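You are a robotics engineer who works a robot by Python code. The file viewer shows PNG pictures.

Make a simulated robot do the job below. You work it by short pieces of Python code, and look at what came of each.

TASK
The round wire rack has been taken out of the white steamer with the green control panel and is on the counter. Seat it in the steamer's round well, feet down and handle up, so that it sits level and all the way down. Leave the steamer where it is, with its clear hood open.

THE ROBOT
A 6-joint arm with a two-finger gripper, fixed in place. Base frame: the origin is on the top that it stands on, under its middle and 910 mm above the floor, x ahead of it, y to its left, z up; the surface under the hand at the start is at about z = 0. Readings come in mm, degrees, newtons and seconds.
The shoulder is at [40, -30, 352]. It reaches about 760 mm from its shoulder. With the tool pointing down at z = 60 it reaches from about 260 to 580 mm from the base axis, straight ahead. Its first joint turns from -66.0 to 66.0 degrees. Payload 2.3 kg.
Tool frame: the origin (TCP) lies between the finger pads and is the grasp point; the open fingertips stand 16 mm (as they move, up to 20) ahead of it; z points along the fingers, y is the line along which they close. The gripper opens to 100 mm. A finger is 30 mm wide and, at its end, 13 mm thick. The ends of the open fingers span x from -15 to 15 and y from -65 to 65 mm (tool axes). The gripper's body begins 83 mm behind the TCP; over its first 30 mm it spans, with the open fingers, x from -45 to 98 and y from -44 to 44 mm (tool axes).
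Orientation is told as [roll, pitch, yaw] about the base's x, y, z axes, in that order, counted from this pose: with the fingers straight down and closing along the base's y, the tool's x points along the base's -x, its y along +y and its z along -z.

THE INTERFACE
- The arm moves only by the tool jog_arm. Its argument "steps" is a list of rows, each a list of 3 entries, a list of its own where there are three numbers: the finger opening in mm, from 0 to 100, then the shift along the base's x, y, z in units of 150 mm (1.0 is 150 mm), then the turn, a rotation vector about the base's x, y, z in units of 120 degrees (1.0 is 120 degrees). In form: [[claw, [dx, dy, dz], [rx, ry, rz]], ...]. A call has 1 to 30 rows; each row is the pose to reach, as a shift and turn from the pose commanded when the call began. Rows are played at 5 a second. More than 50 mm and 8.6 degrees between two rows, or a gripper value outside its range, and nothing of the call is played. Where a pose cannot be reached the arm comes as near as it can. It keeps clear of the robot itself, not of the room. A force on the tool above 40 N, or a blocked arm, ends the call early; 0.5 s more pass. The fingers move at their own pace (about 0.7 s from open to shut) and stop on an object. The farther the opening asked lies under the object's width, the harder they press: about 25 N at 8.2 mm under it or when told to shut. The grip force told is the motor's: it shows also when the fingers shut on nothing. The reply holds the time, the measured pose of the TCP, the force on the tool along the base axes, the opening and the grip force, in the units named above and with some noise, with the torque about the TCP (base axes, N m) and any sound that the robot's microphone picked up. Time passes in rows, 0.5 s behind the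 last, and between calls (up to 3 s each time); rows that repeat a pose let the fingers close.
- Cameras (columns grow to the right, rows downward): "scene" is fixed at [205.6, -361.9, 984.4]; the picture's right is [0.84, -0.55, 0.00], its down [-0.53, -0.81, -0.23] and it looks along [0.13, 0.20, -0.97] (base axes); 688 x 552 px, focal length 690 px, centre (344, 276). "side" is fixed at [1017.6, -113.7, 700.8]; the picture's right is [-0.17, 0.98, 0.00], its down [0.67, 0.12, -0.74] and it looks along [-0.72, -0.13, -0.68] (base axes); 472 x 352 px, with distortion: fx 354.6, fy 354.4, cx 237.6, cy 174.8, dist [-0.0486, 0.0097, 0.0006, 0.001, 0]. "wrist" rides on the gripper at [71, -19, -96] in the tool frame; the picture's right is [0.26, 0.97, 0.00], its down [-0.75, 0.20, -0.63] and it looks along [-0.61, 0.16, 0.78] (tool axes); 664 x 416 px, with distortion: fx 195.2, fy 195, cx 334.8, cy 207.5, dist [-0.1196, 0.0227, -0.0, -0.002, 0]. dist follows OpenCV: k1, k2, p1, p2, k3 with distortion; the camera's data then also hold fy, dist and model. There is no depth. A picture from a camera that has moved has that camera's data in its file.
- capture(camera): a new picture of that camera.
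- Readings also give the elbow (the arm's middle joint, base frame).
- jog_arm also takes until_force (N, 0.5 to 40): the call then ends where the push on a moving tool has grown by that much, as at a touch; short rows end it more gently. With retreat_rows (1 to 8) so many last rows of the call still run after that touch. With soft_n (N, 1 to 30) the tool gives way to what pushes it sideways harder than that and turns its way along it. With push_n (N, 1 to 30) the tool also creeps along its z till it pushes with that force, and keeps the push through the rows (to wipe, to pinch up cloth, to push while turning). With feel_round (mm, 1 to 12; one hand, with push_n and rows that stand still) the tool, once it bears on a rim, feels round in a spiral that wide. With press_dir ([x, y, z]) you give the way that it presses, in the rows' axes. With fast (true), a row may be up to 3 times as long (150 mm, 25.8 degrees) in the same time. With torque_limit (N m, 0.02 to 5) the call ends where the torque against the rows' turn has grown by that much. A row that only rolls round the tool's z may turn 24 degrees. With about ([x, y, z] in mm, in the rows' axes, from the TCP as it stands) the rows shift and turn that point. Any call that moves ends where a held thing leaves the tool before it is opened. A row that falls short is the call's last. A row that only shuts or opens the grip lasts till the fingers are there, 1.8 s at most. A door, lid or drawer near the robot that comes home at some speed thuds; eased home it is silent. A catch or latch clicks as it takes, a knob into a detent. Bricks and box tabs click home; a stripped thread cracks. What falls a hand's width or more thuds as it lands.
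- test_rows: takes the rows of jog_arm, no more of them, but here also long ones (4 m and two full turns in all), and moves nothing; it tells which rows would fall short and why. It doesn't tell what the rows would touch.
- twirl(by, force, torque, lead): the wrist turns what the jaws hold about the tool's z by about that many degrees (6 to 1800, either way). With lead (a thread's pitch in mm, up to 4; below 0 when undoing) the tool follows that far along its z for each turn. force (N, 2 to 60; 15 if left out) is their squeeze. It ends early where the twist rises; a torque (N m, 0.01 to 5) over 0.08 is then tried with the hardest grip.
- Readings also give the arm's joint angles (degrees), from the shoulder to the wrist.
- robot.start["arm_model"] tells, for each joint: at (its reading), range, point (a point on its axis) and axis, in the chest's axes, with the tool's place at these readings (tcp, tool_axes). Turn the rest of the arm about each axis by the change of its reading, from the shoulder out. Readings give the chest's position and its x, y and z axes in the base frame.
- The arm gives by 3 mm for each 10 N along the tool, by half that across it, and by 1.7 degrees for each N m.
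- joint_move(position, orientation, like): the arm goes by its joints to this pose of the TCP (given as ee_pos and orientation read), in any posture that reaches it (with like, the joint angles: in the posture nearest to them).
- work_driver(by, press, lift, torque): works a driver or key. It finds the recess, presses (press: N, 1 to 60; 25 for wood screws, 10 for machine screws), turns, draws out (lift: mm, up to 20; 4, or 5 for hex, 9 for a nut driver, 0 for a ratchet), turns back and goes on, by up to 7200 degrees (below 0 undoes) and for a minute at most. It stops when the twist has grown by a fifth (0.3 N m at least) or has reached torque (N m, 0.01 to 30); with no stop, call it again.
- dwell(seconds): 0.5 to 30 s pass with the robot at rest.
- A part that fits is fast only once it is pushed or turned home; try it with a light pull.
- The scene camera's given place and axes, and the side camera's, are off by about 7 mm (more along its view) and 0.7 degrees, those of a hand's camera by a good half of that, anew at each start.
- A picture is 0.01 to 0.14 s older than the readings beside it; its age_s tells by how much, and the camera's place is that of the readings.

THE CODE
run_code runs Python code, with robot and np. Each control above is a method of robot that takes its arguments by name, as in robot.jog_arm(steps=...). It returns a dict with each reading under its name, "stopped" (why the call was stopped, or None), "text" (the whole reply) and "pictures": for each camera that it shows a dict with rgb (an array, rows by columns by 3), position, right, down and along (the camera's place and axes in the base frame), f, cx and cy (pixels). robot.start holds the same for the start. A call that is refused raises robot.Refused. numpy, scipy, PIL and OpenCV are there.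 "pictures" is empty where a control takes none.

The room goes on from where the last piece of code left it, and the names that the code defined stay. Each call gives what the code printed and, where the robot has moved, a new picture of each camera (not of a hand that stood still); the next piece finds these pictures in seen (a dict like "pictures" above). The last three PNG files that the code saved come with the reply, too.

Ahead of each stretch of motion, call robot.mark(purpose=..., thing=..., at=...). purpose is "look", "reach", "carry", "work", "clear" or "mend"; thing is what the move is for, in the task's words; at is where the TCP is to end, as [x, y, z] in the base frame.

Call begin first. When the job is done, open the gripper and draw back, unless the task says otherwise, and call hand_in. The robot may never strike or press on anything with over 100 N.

Request:
begin()

```text
The code runs in /workdir/runs/start0.
clock: 0.0
ee_pos: [249.6, -187.7, 277.8]
orientation: [0.0, 0.1, 0.0]
wrist_force: [0.0, -0.1, -0.5]
moment: [-0.02, -0.02, -0.01]
width: 99.9
grip_force: 0.1
joint angles: [36.8, 8.9, 0.0, 125.4, 0.0, 45.7, -36.8]
elbow: [99.5, -71.8, 643.0]
chest position: [0.4, 1.0, 352.5]
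chest axes: [[1.0, 0.0, 0.0], [0.0, 1.0, 0.0], [0.0, 0.0, 1.0]]
at 0 s; pictures: scene, wrist, side
```

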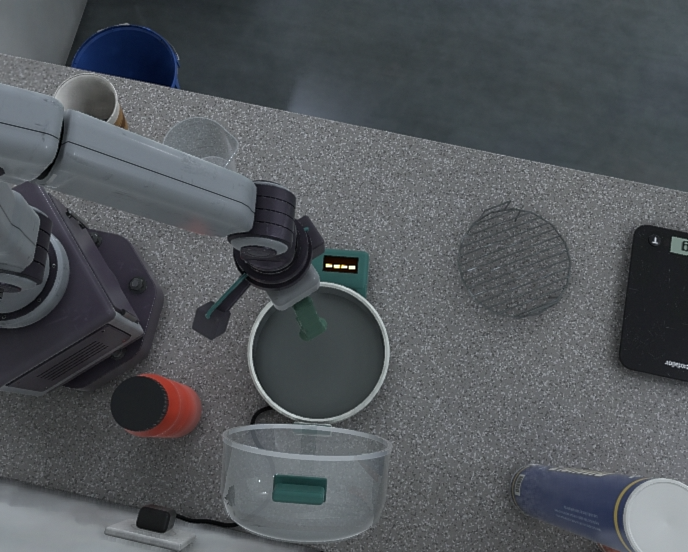

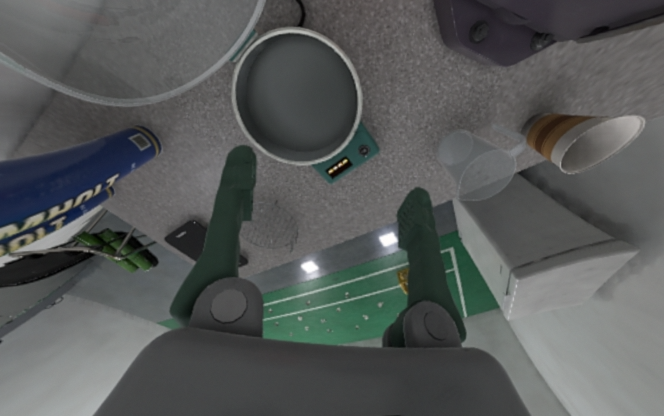

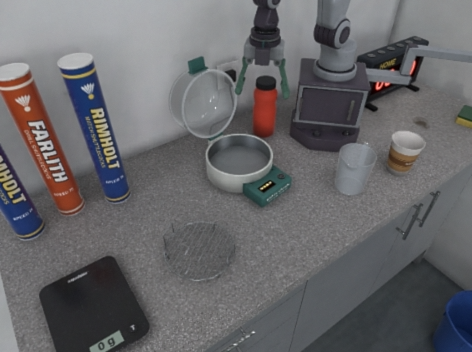

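```python
from PIL import Image
import cv2
P=robot.start['pictures']
print(robot.start.keys())
for k,v in P.items(): print(k,{a:(b if a!='rgb' else b.shape) for a,b in v.items()})
print(robot.start['arm_model'])
def crop(p,x0,y0,x1,y1,s,name):
    im=Image.fromarray(p['rgb'] if isinstance(p,dict) else p).crop((x0,y0,x1,y1)).resize(((x1-x0)*s,(y1-y0)*s),Image.BICUBIC); im.save(name)
crop(P['scene'],440,185,590,335,7,'a.png')
crop(P['side'],150,205,250,295,10,'b.png')
crop(P['wrist'],225,180,315,270,10,'c.png')
```

```text
dict_keys(['stopped', 'text', 'clock', 'ee_pos', 'orientation', 'wrist_force', 'moment', 'width', 'grip_force', 'joint angles', 'elbow', 'chest position', 'chest axes', 'pictures', 'arm_model'])
scene {'position': array([ 205.6, -361.9,  984.4]), 'right': array([ 0.8378, -0.546 ,  0.    ]), 'down': array([-0.531 , -0.8148, -0.2328]), 'along': array([ 0.1271,  0.195 , -0.9725]), 'f': 689.7, 'cx': 344.0, 'cy': 276.0, 'age_s': 0.082, 'rgb': (552, 688, 3)}
wrist {'position': array([ 180. , -205.9,  373.2]), 'right': array([-0.2577,  0.9663, -0.0024]), 'down': array([0.7508, 0.2018, 0.6289]), 'along': array([ 0.6081,  0.1603, -0.7775]), 'f': 195.2, 'cx': 334.8, 'cy': 207.5, 'fy': 195.0, 'dist': array([-0.1196,  0.0227, -0.    , -0.002 ,  0.    ]), 'model': 'radial', 'age_s': 0.052, 'rgb': (416, 664, 3)}
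side {'position': array([1017.6, -113.7,  700.8]), 'right': array([-0.1733,  0.9849,  0.    ]), 'down': array([ 0.6677,  0.1175, -0.7351]), 'along': array([-0.724 , -0.1274, -0.678 ]), 'f': 354.6, 'cx': 237.6, 'cy': 174.8, 'fy': 354.4, 'dist': array([-0.0486,  0.0097,  0.0006,  0.001 ,  0.    ]), 'model': 'radial', 'age_s': 0.103, 'rgb': (352, 472, 3)}
{'at': [36.84, 8.87, 0.0, 125.44, -0.05, 45.7, -36.81], 'range': [[-64.0, 64.0], [-84.0, 118.0], [0.0, 0.0], [2.0, 147.0], [-164.0, 164.0], [-115.0, 115.0], [-172.0, 172.0]], 'point': [[0.0, 0.0, -112.0], [40.0, -30.0, 0.0], [51.0, -38.2, 88.1], [97.3, -72.9, 289.5], [156.4, -117.1, 253.8], [251.0, -188.0, 138.4], [251.0, -188.1, 75.4]], 'axis': [[0.0, 0.0, -1.0], [0.5996, 0.8003, 0.0], [0.0, 0.0, 0.0], [0.5996, 0.8003, 0.0], [0.5727, -0.429, -0.6985], [0.5991, 0.8007, -0.0006], [-0.0004, -0.0004, -1.0]], 'slides': [False, False, False, False, False, False, False], 'tcp': [250.9, -188.1, -74.6], 'tool_axes': [[-1.0, 0.0, 0.0004], [0.0, 1.0, -0.0004], [-0.0004, -0.0004, -1.0]]}
at 0 s; pictures: a.png, b.png, c.png
```

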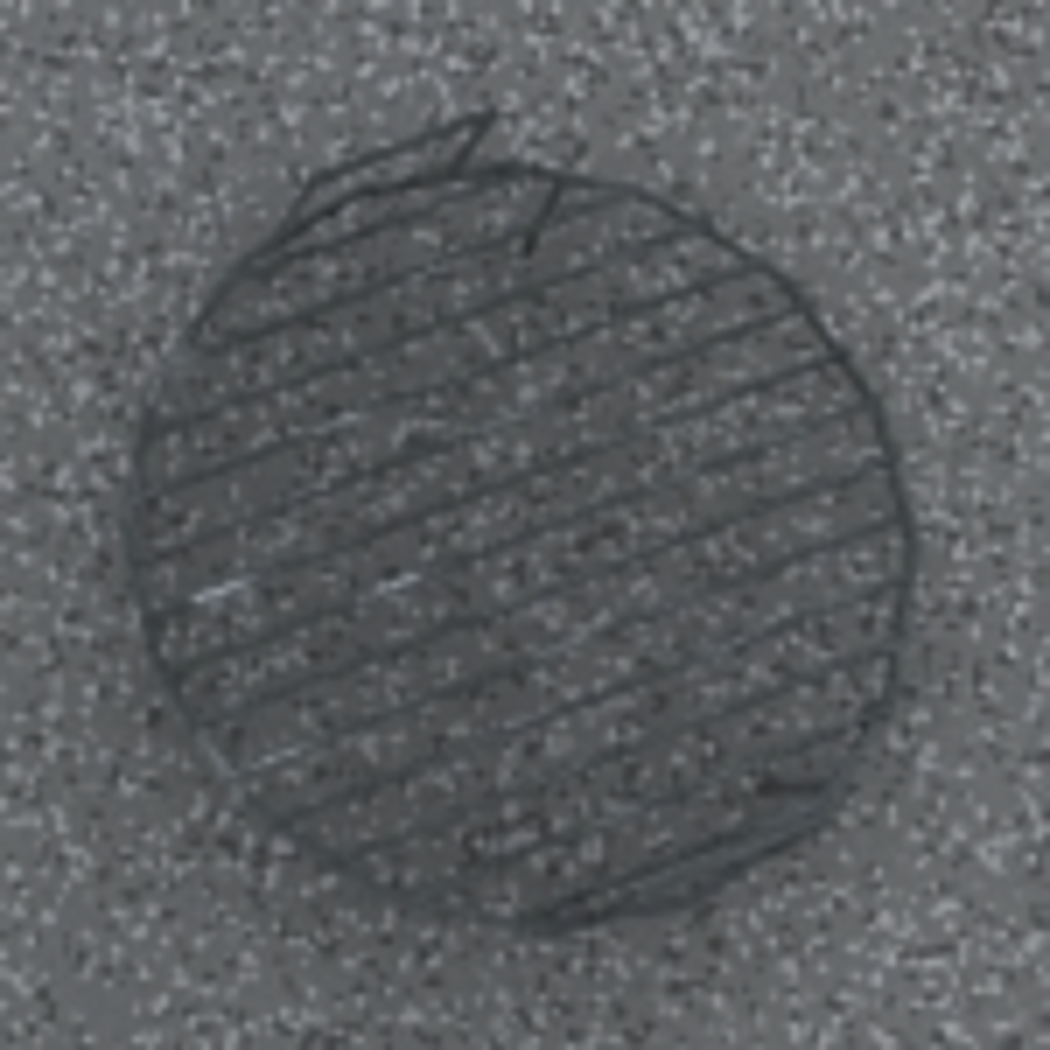

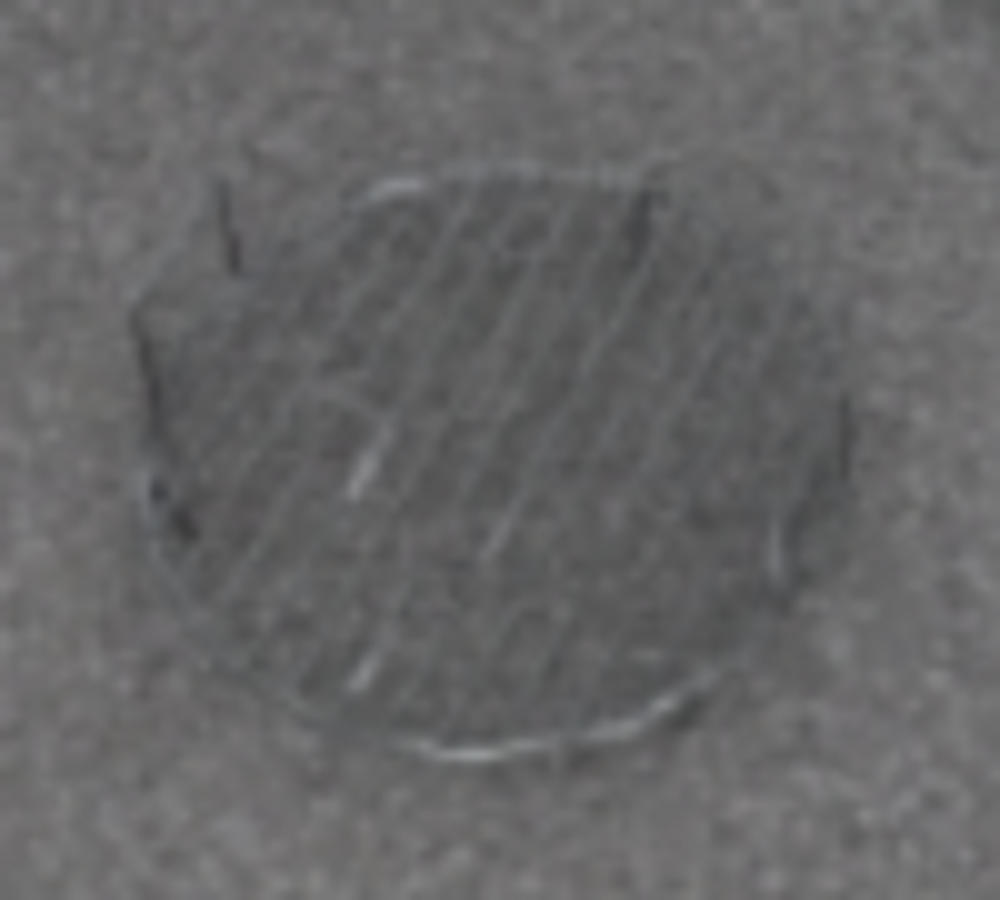

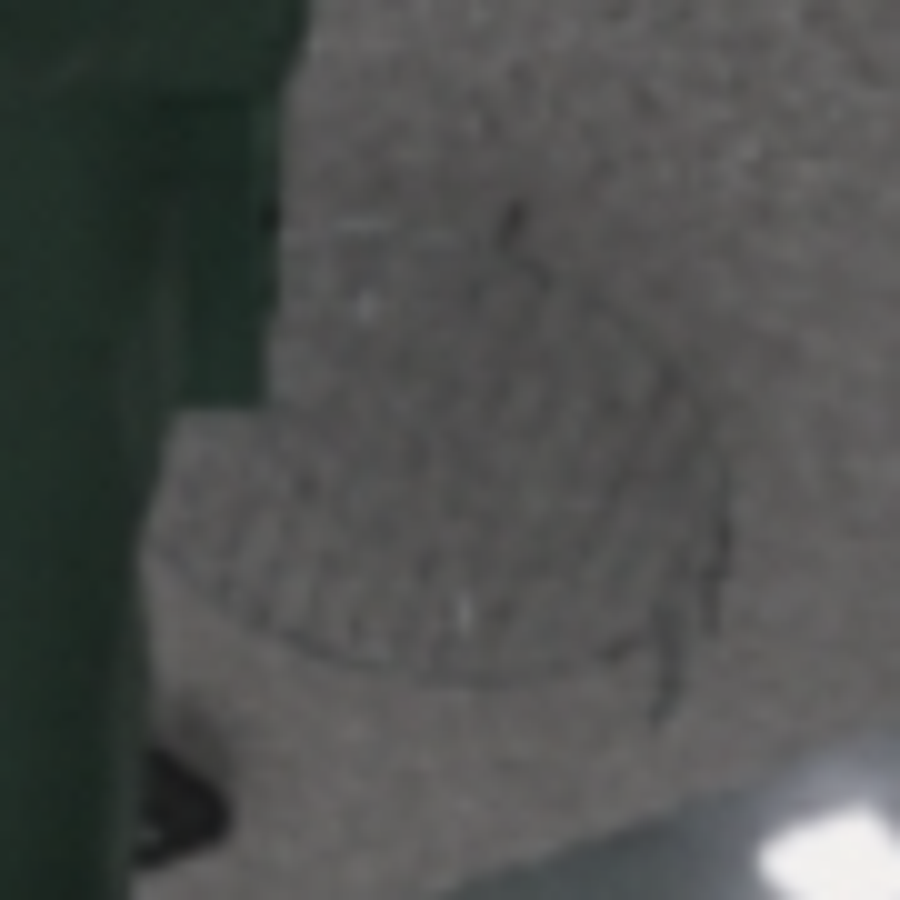

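```python
def avg(cam,n=12):
    L=[]
    for i in range(n):
        r=robot.capture(camera=cam); p=r['pictures'][cam]; L.append(p['rgb'].astype(float))
    q=dict(p); q['f32']=np.mean(L,0); q['rgb']=q['f32'].round().astype(np.uint8); return q
A={c:avg(c) for c in ['scene','side','wrist']}
print(robot.capture(camera='scene')['text'])
def crop2(p,x0,y0,x1,y1,s,name,lo=0.5,hi=99.8):
    a=p['f32'][y0:y1,x0:x1] if 'f32' in p else p['rgb'][y0:y1,x0:x1].astype(float)
    l,h=np.percentile(a,[lo,hi]); a=np.clip((a-l)/(h-l),0,1)*255
    a=cv2.resize(a.astype(np.float32),None,fx=s,fy=s,interpolation=cv2.INTER_CUBIC)
    a=np.clip(a,0,255).astype(np.uint8)
    if name: Image.fromarray(a).save(name)
    return a
crop2(A['scene'],440,185,590,335,7,'a.png')
crop2(A['side'],150,205,250,295,10,'b.png')
crop2(A['wrist'],225,180,315,270,10,'c.png');
```

```text
taken
at 0 s; pictures: a.png, b.png, c.png
```

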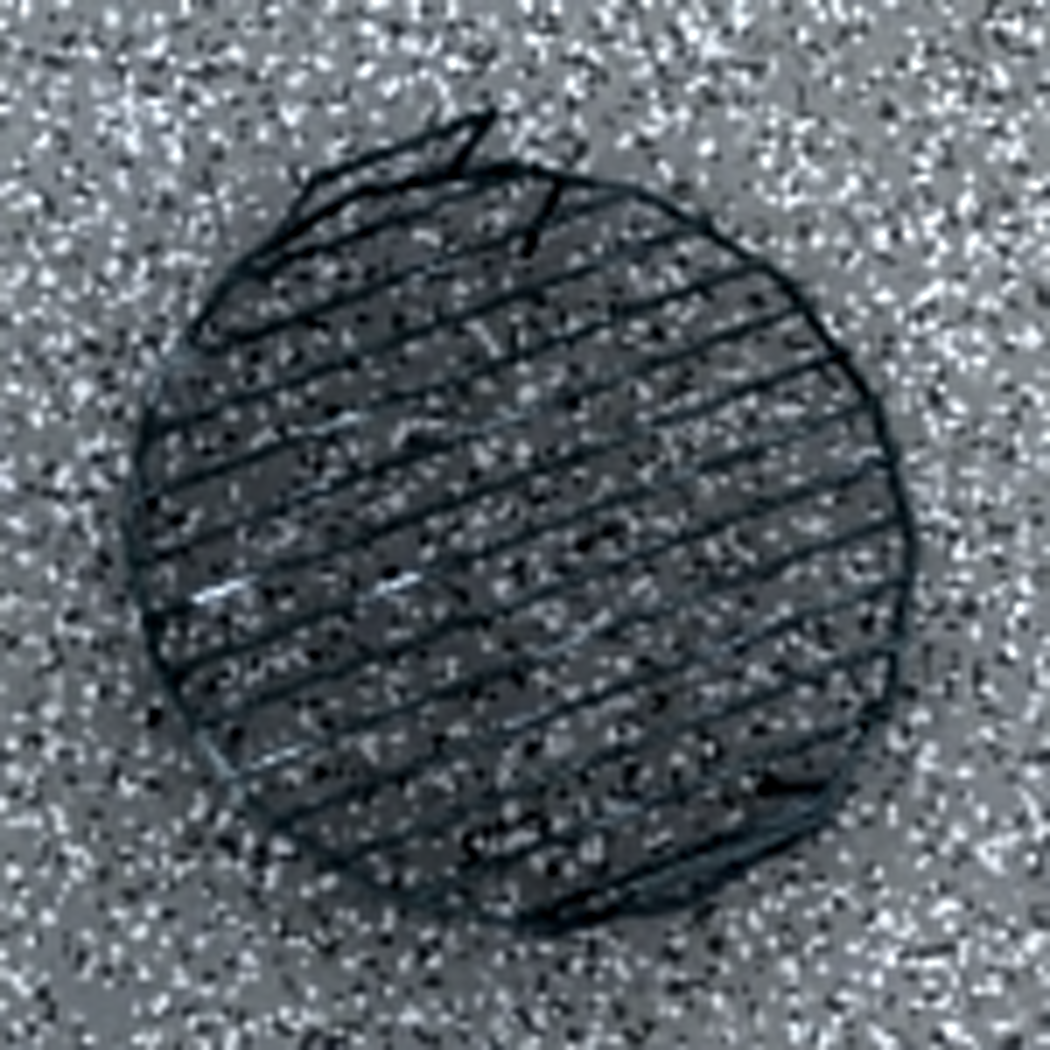

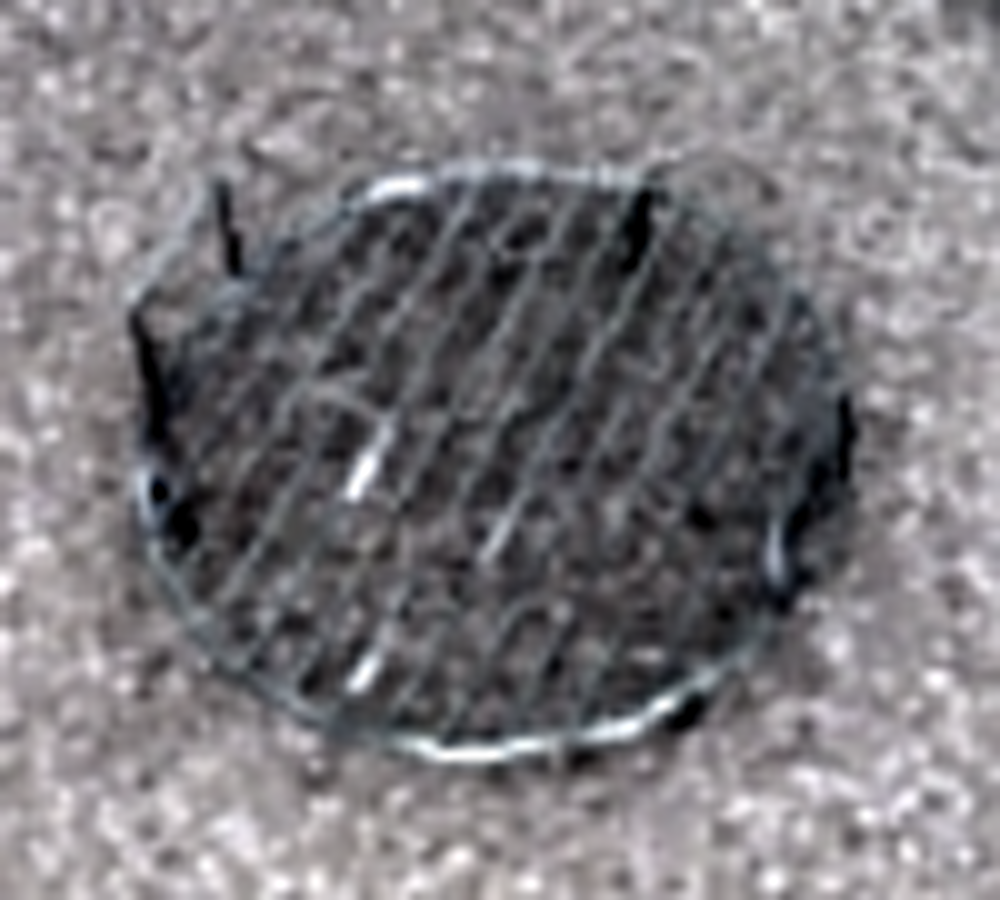

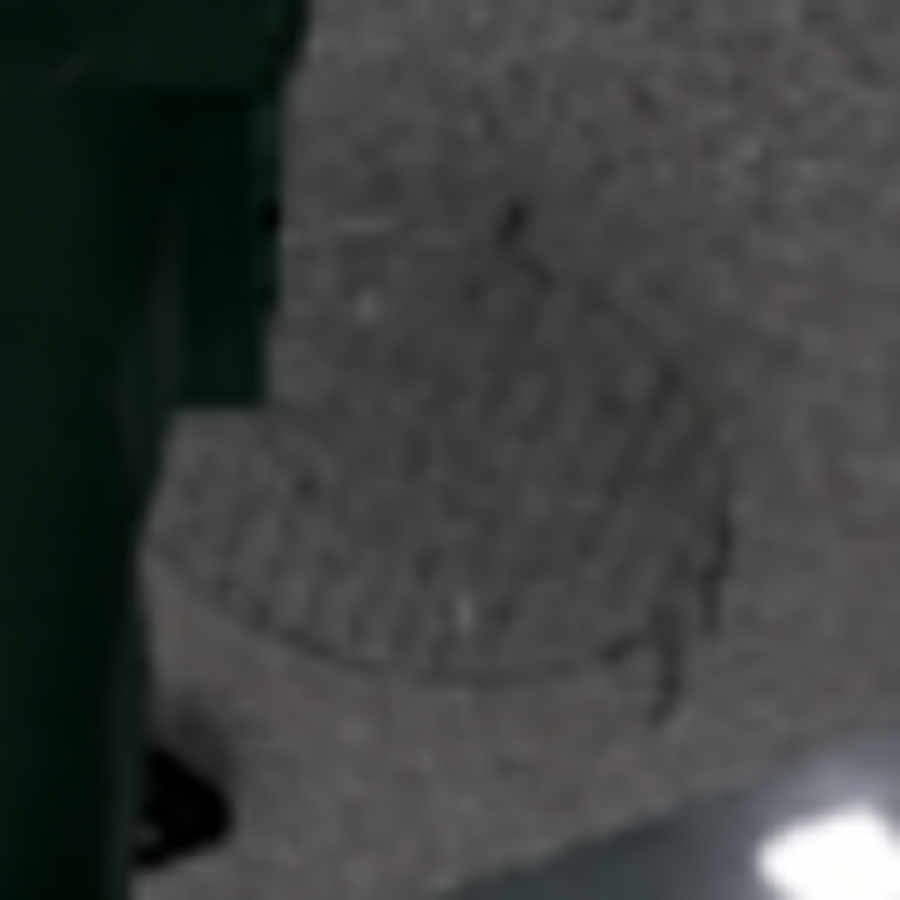

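```python
from scipy.optimize import least_squares
from scipy.spatial.transform import Rotation as Rot
def K(p): return np.array([[p['f'],0,p['cx']],[0,p.get('fy',p['f']),p['cy']],[0,0,1.]])
def Rm(p): return np.array([p['right'],p['down'],p['along']])
def proj(p,X):
    X=np.atleast_2d(np.array(X,float)); c=(X-p['position'])@Rm(p).T
    x=c[:,0]/c[:,2]; y=c[:,1]/c[:,2]
    d=p.get('dist',np.zeros(5)); r2=x*x+y*y; k=1+d[0]*r2+d[1]*r2**2+d[4]*r2**3
    xd=x*k+2*d[2]*x*y+d[3]*(r2+2*x*x); yd=y*k+d[2]*(r2+2*y*y)+2*d[3]*x*y
    return np.c_[xd*p['f']+p['cx'], yd*p.get('fy',p['f'])+p['cy']]
def ray(p,uv):
    n=cv2.undistortPointsIter(np.array([[uv]],float),K(p),np.array(p.get('dist',np.zeros(5)),float),None,None,(3,100,1e-9))[0,0]
    d=Rm(p).T@np.array([n[0],n[1],1]); return d/np.linalg.norm(d)
def onz(p,uv,z):
    d=ray(p,uv); return p['position']+d*(z-p['position'][2])/d[2]
def tri(*obs):
    M=np.zeros((3,3)); b=np.zeros(3)
    for p,uv in obs:
        d=ray(p,uv); Q=np.eye(3)-np.outer(d,d); M+=Q; b+=Q@p['position']
    X=np.linalg.solve(M,b)
    return X,[round(float(np.linalg.norm(np.cross(X-p['position'],ray(p,uv)))),1) for p,uv in obs]
np.set_printoptions(precision=2,suppress=True)
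sc=lambda x,y:(440+(x+.5)/7-.5,185+(y+.5)/7-.5)
sd=lambda x,y:(150+(x+.5)/10-.5,205+(y+.5)/10-.5)
S,D=A['scene'],A['side']
for n,a,b in [('h1 top far',(310,185),(843,398)),('h1 top near',(492,115),(778,520)),('h1 base near',(455,175),(780,600)),('h2 top far',(555,915),(220,182)),('h2 top near',(770,830),(135,315)),('h2 base far',(535,925),(238,275)),('foot1 top',(557,185),(700,690)),('foot1 bot',(528,250),(680,725)),('foot2 top',(830,790),(150,480)),('foot2 bot',(765,787),(190,540))]:
    print(n,*tri((S,sc(*a)),(D,sd(*b))))
crop2(S,215,235,415,552,3,'a.png',0,100)
crop2(D,160,45,310,215,6,'b.png',0,100)
crop2(A['wrist'],200,0,400,200,5,'c.png',0,100);
```

```text
h1 top far [ 547.9  -204.01   47.44] [0.9, 0.9]
h1 top near [ 585.78 -212.12   52.32] [0.1, 0.1]
h1 base near [ 584.67 -212.97   19.43] [0.3, 0.3]
h2 top far [ 504.58 -358.47   39.28] [6.7, 6.7]
h2 top near [ 549.07 -366.32   42.32] [4.9, 4.9]
h2 base far [ 509.07 -357.05    9.35] [6.2, 6.2]
foot1 top [ 604.96 -226.21   11.2 ] [0.6, 0.6]
foot1 bot [ 600.57 -232.02  -11.97] [1.2, 1.2]
foot2 top [ 573.87 -362.86   12.35] [1.2, 1.2]
foot2 bot [ 572.45 -355.89  -12.1 ] [2.3, 2.3]
at 0 s; pictures: a.png, b.png, c.png
```

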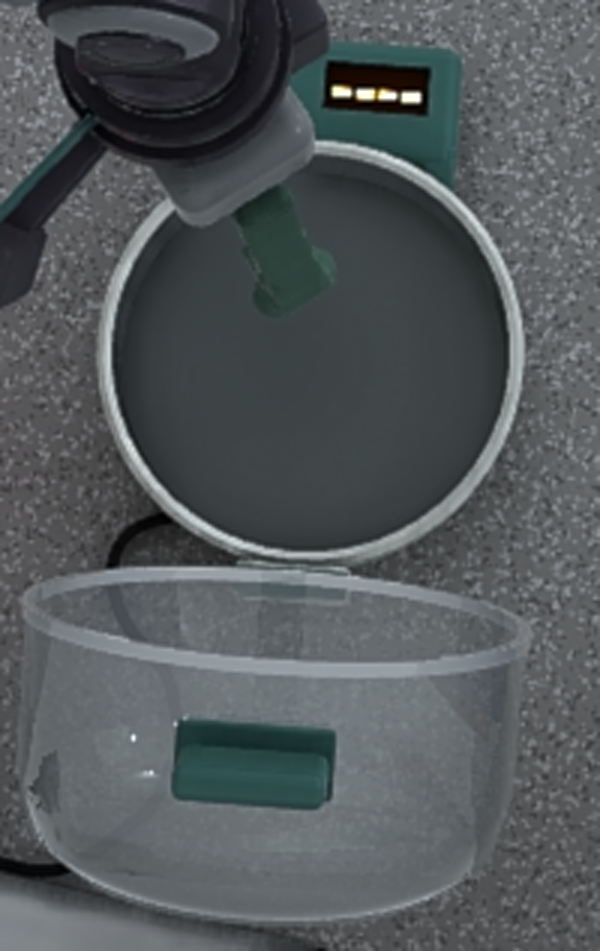

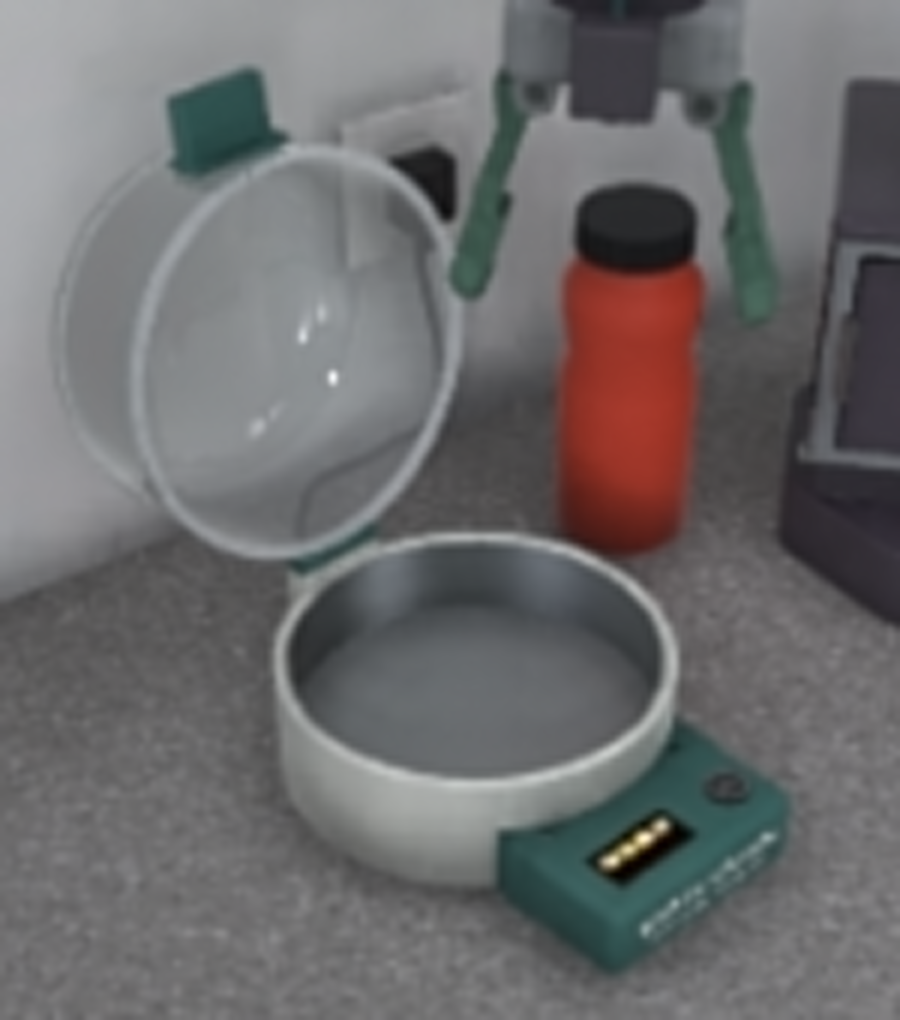

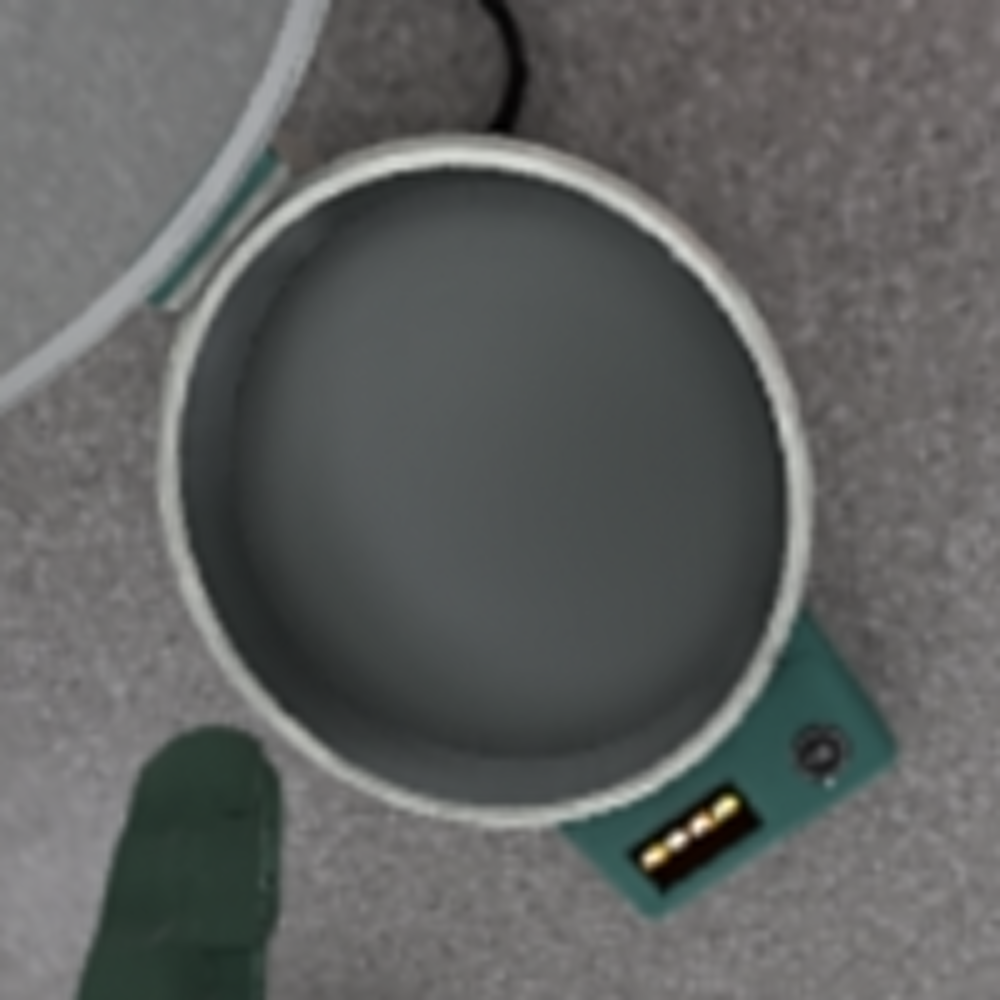

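```python
from scipy.ndimage import map_coordinates
W=A['wrist']
def gray(p): return (p['f32'] if 'f32' in p else p['rgb'].astype(float)).mean(2)
def circ(c,r,n=90):
    t=np.linspace(0,2*np.pi,n,endpoint=False); return np.c_[c[0]+r*np.cos(t),c[1]+r*np.sin(t),np.full(n,c[2])]
def rim_edges(p,c0,rmin,rmax,n=90,thr=130):
    g=gray(p); inner=[];mid=[]
    for t in np.linspace(0,2*np.pi,n,endpoint=False):
        rs=np.arange(rmin,rmax,0.1); xs=c0[0]+rs*np.cos(t); ys=c0[1]+rs*np.sin(t)
        v=map_coordinates(g,[ys,xs],order=3)
        idx=np.where(v>thr)[0]
        if len(idx)==0: continue
        i=idx[0]; dv=np.gradient(v); a=max(i-15,0); j=a+np.argmax(dv[a:i+15]); k=j+np.argmax(v[j:j+35])
        inner.append((xs[j],ys[j])); mid.append((xs[k],ys[k]))
    return np.array(inner),np.array(mid)
E={'scene':rim_edges(S,(318,352),58,78),'side':rim_edges(D,(239,154.5),14,38,thr=135),'wrist':rim_edges(W,(297,96),50,78,thr=125)}
for k in E:
    for z in [50,60,70,80]:
        X=np.array([onz(A[k],u,z) for u in E[k][0]])
        f=least_squares(lambda q:np.hypot(X[:,0]-q[0],X[:,1]-q[1])-q[2],[*X[:,:2].mean(0),90],loss='cauchy',f_scale=.5)
        print(k,z,f.x,np.median(abs(f.fun)).round(2),len(X))
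ringS=[sc(*u) for u in [(520,170),(600,183),(690,218),(770,270),(835,350),(885,435),(910,540),(900,640),(875,735),(540,926),(410,897),(330,860),(230,775),(170,685),(137,585),(135,490),(155,410),(205,320),(280,240),(370,195)]]
ringD=[sd(*u) for u in [(400,187),(520,170),(620,182),(710,220),(795,290),(720,675),(660,710),(600,735),(480,752),(420,745),(300,700),(215,645),(150,500),(230,305),(300,240)]]
for k,pts in [('scene',ringS),('side',ringD)]:
    for z in [10,20,30]:
        X=np.array([onz(A[k],u,z) for u in pts])
        f=least_squares(lambda q:np.hypot(X[:,0]-q[0],X[:,1]-q[1])-q[2],[*X[:,:2].mean(0),90],loss='cauchy',f_scale=.5)
        print('rack',k,z,f.x,np.median(abs(f.fun)).round(2),len(X))
```

```text
scene 50 [ 241.26 -242.72   90.07] 0.1 79
scene 60 [ 240.88 -244.     89.11] 0.1 79
scene 70 [ 240.5  -245.28   88.14] 0.1 79
scene 80 [ 240.12 -246.55   87.18] 0.1 79
side 50 [ 231.31 -248.81   90.89] 0.39 90
side 60 [ 243.39 -246.73   89.49] 0.38 90
side 70 [ 255.48 -244.66   88.09] 0.37 90
side 80 [ 267.56 -242.58   86.7 ] 0.37 90
wrist 50 [ 253.74 -248.5    94.02] 0.17 89
wrist 60 [ 251.46 -247.18   91.11] 0.17 89
wrist 70 [ 249.18 -245.86   88.2 ] 0.16 89
wrist 80 [ 246.9  -244.54   85.29] 0.16 89
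rack scene 10 [ 552.88 -284.01   80.79] 0.25 20
rack scene 20 [ 549.32 -284.81   79.96] 0.25 20
rack scene 30 [ 545.75 -285.61   79.13] 0.25 20
rack side 10 [ 547.79 -286.51   81.7 ] 0.41 15
rack side 20 [ 554.58 -284.01   80.53] 0.42 15
rack side 30 [ 561.37 -281.51   79.35] 0.42 15
at 0 s; pictures: none, as the robot has not moved
```

```python
wc=lambda x,y:(200+(x+.5)/5-.5,(y+.5)/5-.5)
# floor edge: dark valley along radial direction
g=gray(W)
cW=np.array([249.18,-245.86])
img=[]
ts=np.radians(np.arange(0,360,1)); zs=np.arange(75,0,-.25)
out=[]
for p,c in [(W,(249.18,-245.86)),(D,(255.48,-244.66)),(S,(240.5,-245.28))]:
    g=gray(p); T,Z=np.meshgrid(ts,zs)
    X=np.c_[c[0]+88.15*np.cos(T.ravel()),c[1]+88.15*np.sin(T.ravel()),Z.ravel()]
    uv=proj(p,X); v=map_coordinates(g,[uv[:,1],uv[:,0]],order=3).reshape(T.shape)
    v=np.clip((v-35)/(110-35),0,1)*255
    v=cv2.resize(v,None,fx=3,fy=1).astype(np.uint8); v=cv2.cvtColor(v,cv2.COLOR_GRAY2RGB)
    for z in range(10,75,10):
        y=int((75-z)*4); cv2.line(v,(0,y),(15,y),(255,0,0)); cv2.putText(v,str(z),(18,y+4),0,.4,(255,0,0))
        for x in range(180,1080,180): cv2.line(v,(x,y),(x+6,y),(255,0,0))
    out.append(v)
Image.fromarray(np.vstack(out)).save('a.png')
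crop2(W,150,130,490,360,3,'b.png',0,90)
crop2(D,225,0,305,110,9,'c.png',0,100);
```

```text
at 0 s; pictures: a.png, b.png, c.png
```

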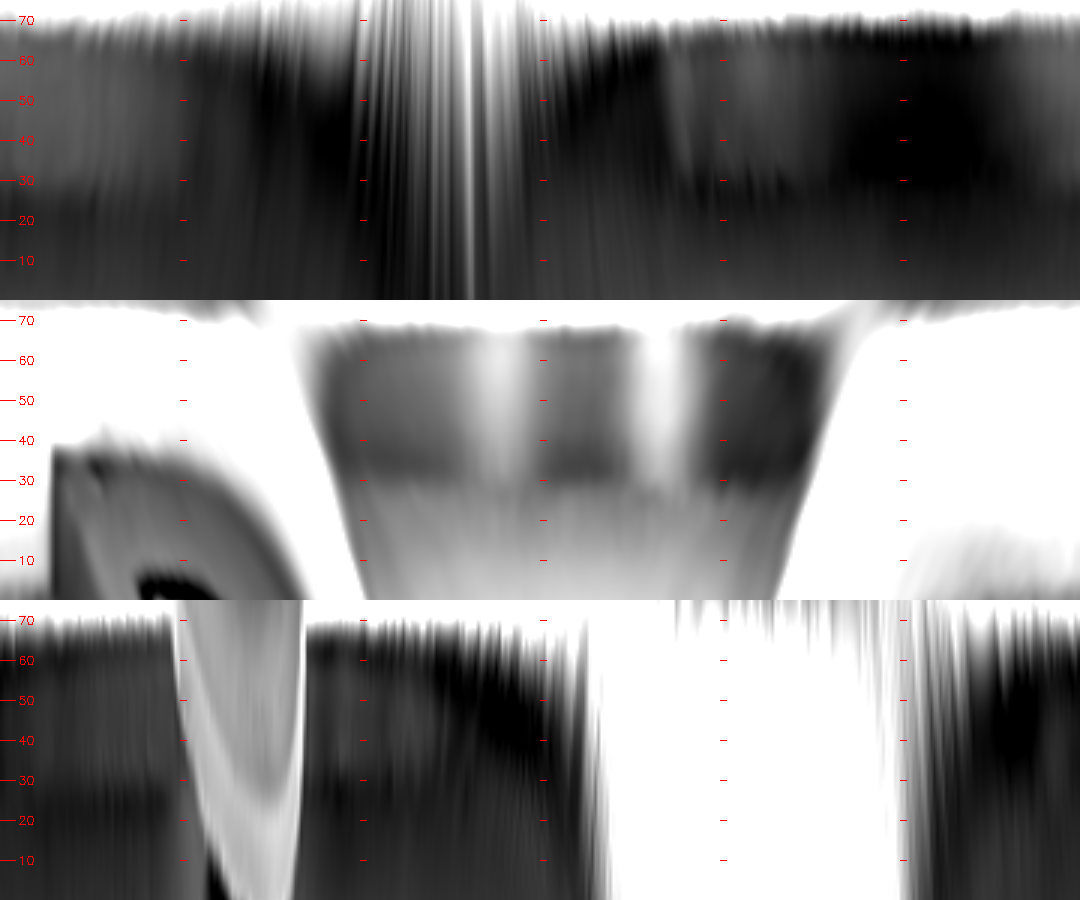

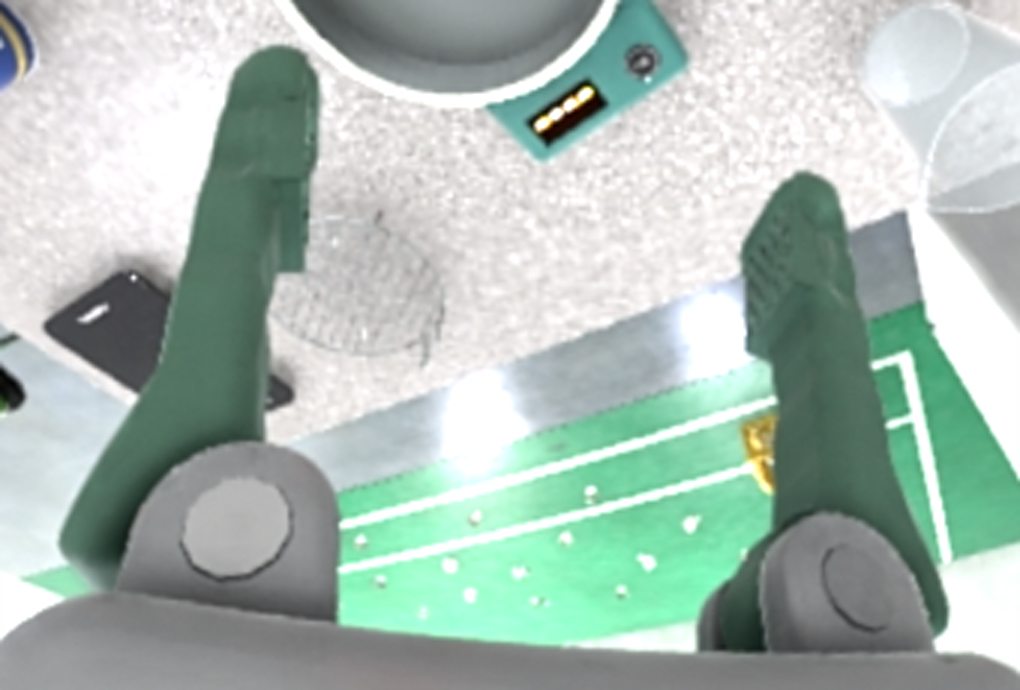

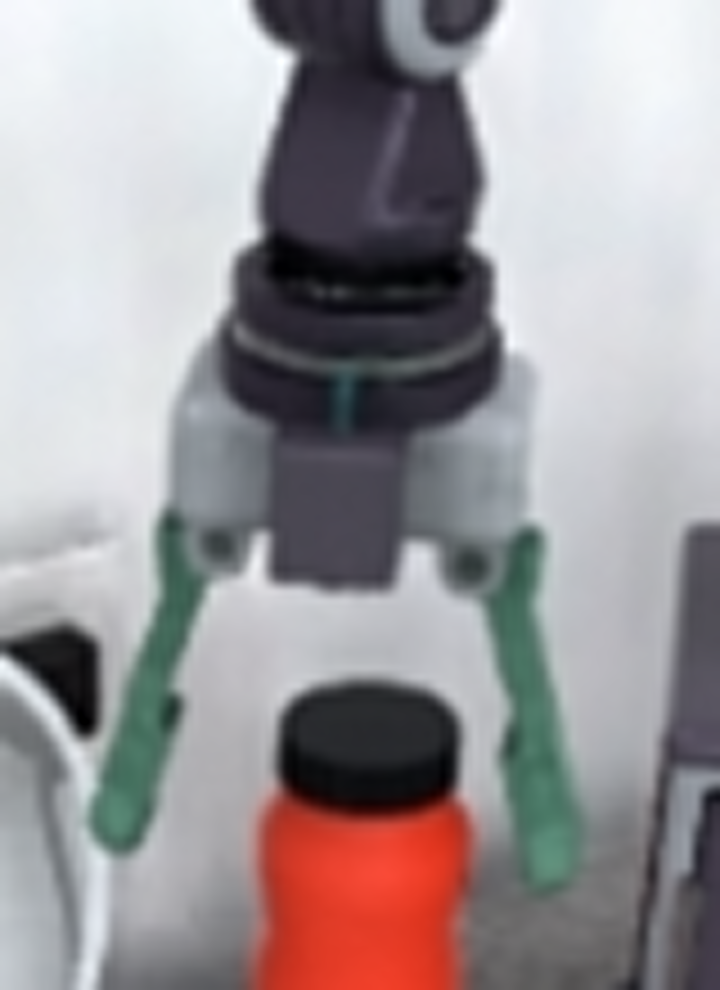

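```python
R0=np.diag([-1.,1,-1])
def RO(rpy): return Rot.from_euler('xyz',rpy,degrees=True)
cmd={'p':np.array(robot.start['ee_pos'],float),'R':RO([0,0,0]),'w':100.}
def row(p,R,w): return [float(w),[float(v) for v in (np.array(p)-cmd['p'])/150],[float(v) for v in (R*cmd['R'].inv()).as_rotvec(degrees=True)/120]]
for pit in [-6,-8,-10,-12]:
    rows=[row([545,-203,125],RO([0,pit,-12]),40),row([555,-205,58],RO([0,pit,-12]),40),row([545,-203,160],RO([0,pit,-12]),0),row([280,-175,160],RO([0,pit,-30]),0),row([280,-175,88],RO([0,pit,-30]),0)]
    print(pit,robot.test_rows(steps=rows)['text'])
for a,b in [((310,185),(492,115)),((170,668),(868,405)),((215,350),(625,198))]:
    d=onz(S,sc(*b),20)-onz(S,sc(*a),20); print(np.degrees(np.arctan2(d[1],d[0])),np.linalg.norm(d))
```

```text
-6 every row is in reach
-8 every row is in reach
-10 every row is in reach
-12 every row is in reach
-11.437987596146261 42.08649787008663
-12.238726060311226 157.66282493400067
-12.260853400361933 93.6448596759678
at 0 s; pictures: scene, wrist, side
```

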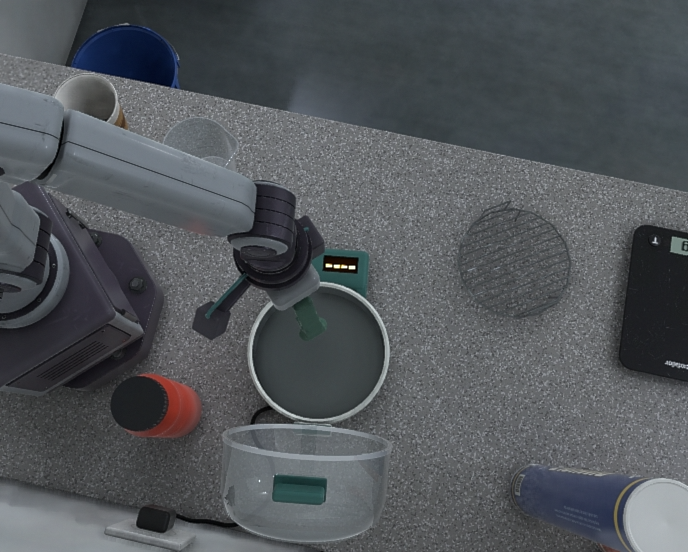

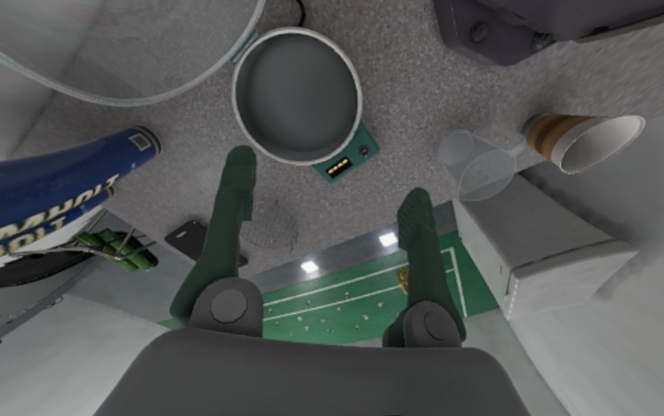

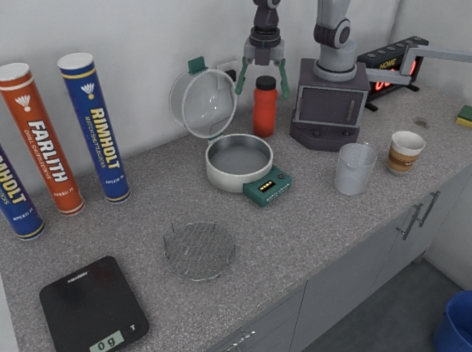

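```python
from scipy.spatial.transform import Slerp
from scipy.interpolate import BPoly
def path_rows(p,rpy,w,n,via=(),ease=True):
    ctrl=np.array([cmd['p'],*via,p],float); B=BPoly(ctrl[:,None,:],[0,1])
    u=np.linspace(0,1,400); pts=B(u); s=np.r_[0,np.cumsum(np.linalg.norm(np.diff(pts,axis=0),axis=1))]
    R1=RO(rpy) if not isinstance(rpy,Rot) else rpy
    sl=Slerp([0,1],Rot.concatenate([cmd['R'],R1])); out=[]
    for i in range(1,n+1):
        t=i/n; e=(1-np.cos(np.pi*t))/2 if ease else t
        uu=np.interp(e*s[-1],s,u) if s[-1]>1e-6 else e
        out.append((B(uu),sl(min(e,1)),cmd['w']+(w-cmd['w'])*e))
    return out
def play(L,**kw):
    r=robot.jog_arm(steps=[row(*a) for a in L],**kw)
    if r['stopped'] is None: cmd.update(p=np.array(L[-1][0]),R=L[-1][1],w=L[-1][2])
    else: cmd.update(p=np.array(r['ee_pos']),R=RO(r['orientation']),w=L[-1][2])
    print(r['text']); return r
robot.mark(purpose='reach',thing='wire rack (its handle)',at=[546,-203,112])
r1=play(path_rows([546,-203,112],[0,-8,-12],30,14,via=[[500,-195,250]]))
B1={c:avg(c,6) for c in ['scene','side','wrist']}
crop2(B1['wrist'],140,50,400,280,4,'a.png',0,99.5)
crop2(B1['scene'],440,155,590,335,6,'b.png')
crop2(B1['side'],150,165,270,295,8,'c.png');
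```

```text
clock: 3.2
ee_pos: [548.7, -203.0, 112.6]
orientation: [0.0, -7.8, -11.8]
wrist_force: [0.8, -0.9, -0.6]
moment: [-0.04, 0.01, -0.01]
width: 30.7
grip_force: 0.1
joint angles: [20.8, 69.3, 0.0, 53.4, 1.4, 49.5, -9.7]
elbow: [314.1, -118.0, 431.8]
joints allow a turn about the tool's z of: [180.0, -160.0]
chest position: [0.4, 1.0, 352.5]
chest axes: [[1.0, 0.0, 0.0], [0.0, 1.0, 0.0], [0.0, 0.0, 1.0]]
at 3 s; pictures: scene, wrist, side, a.png, b.png, c.png
```

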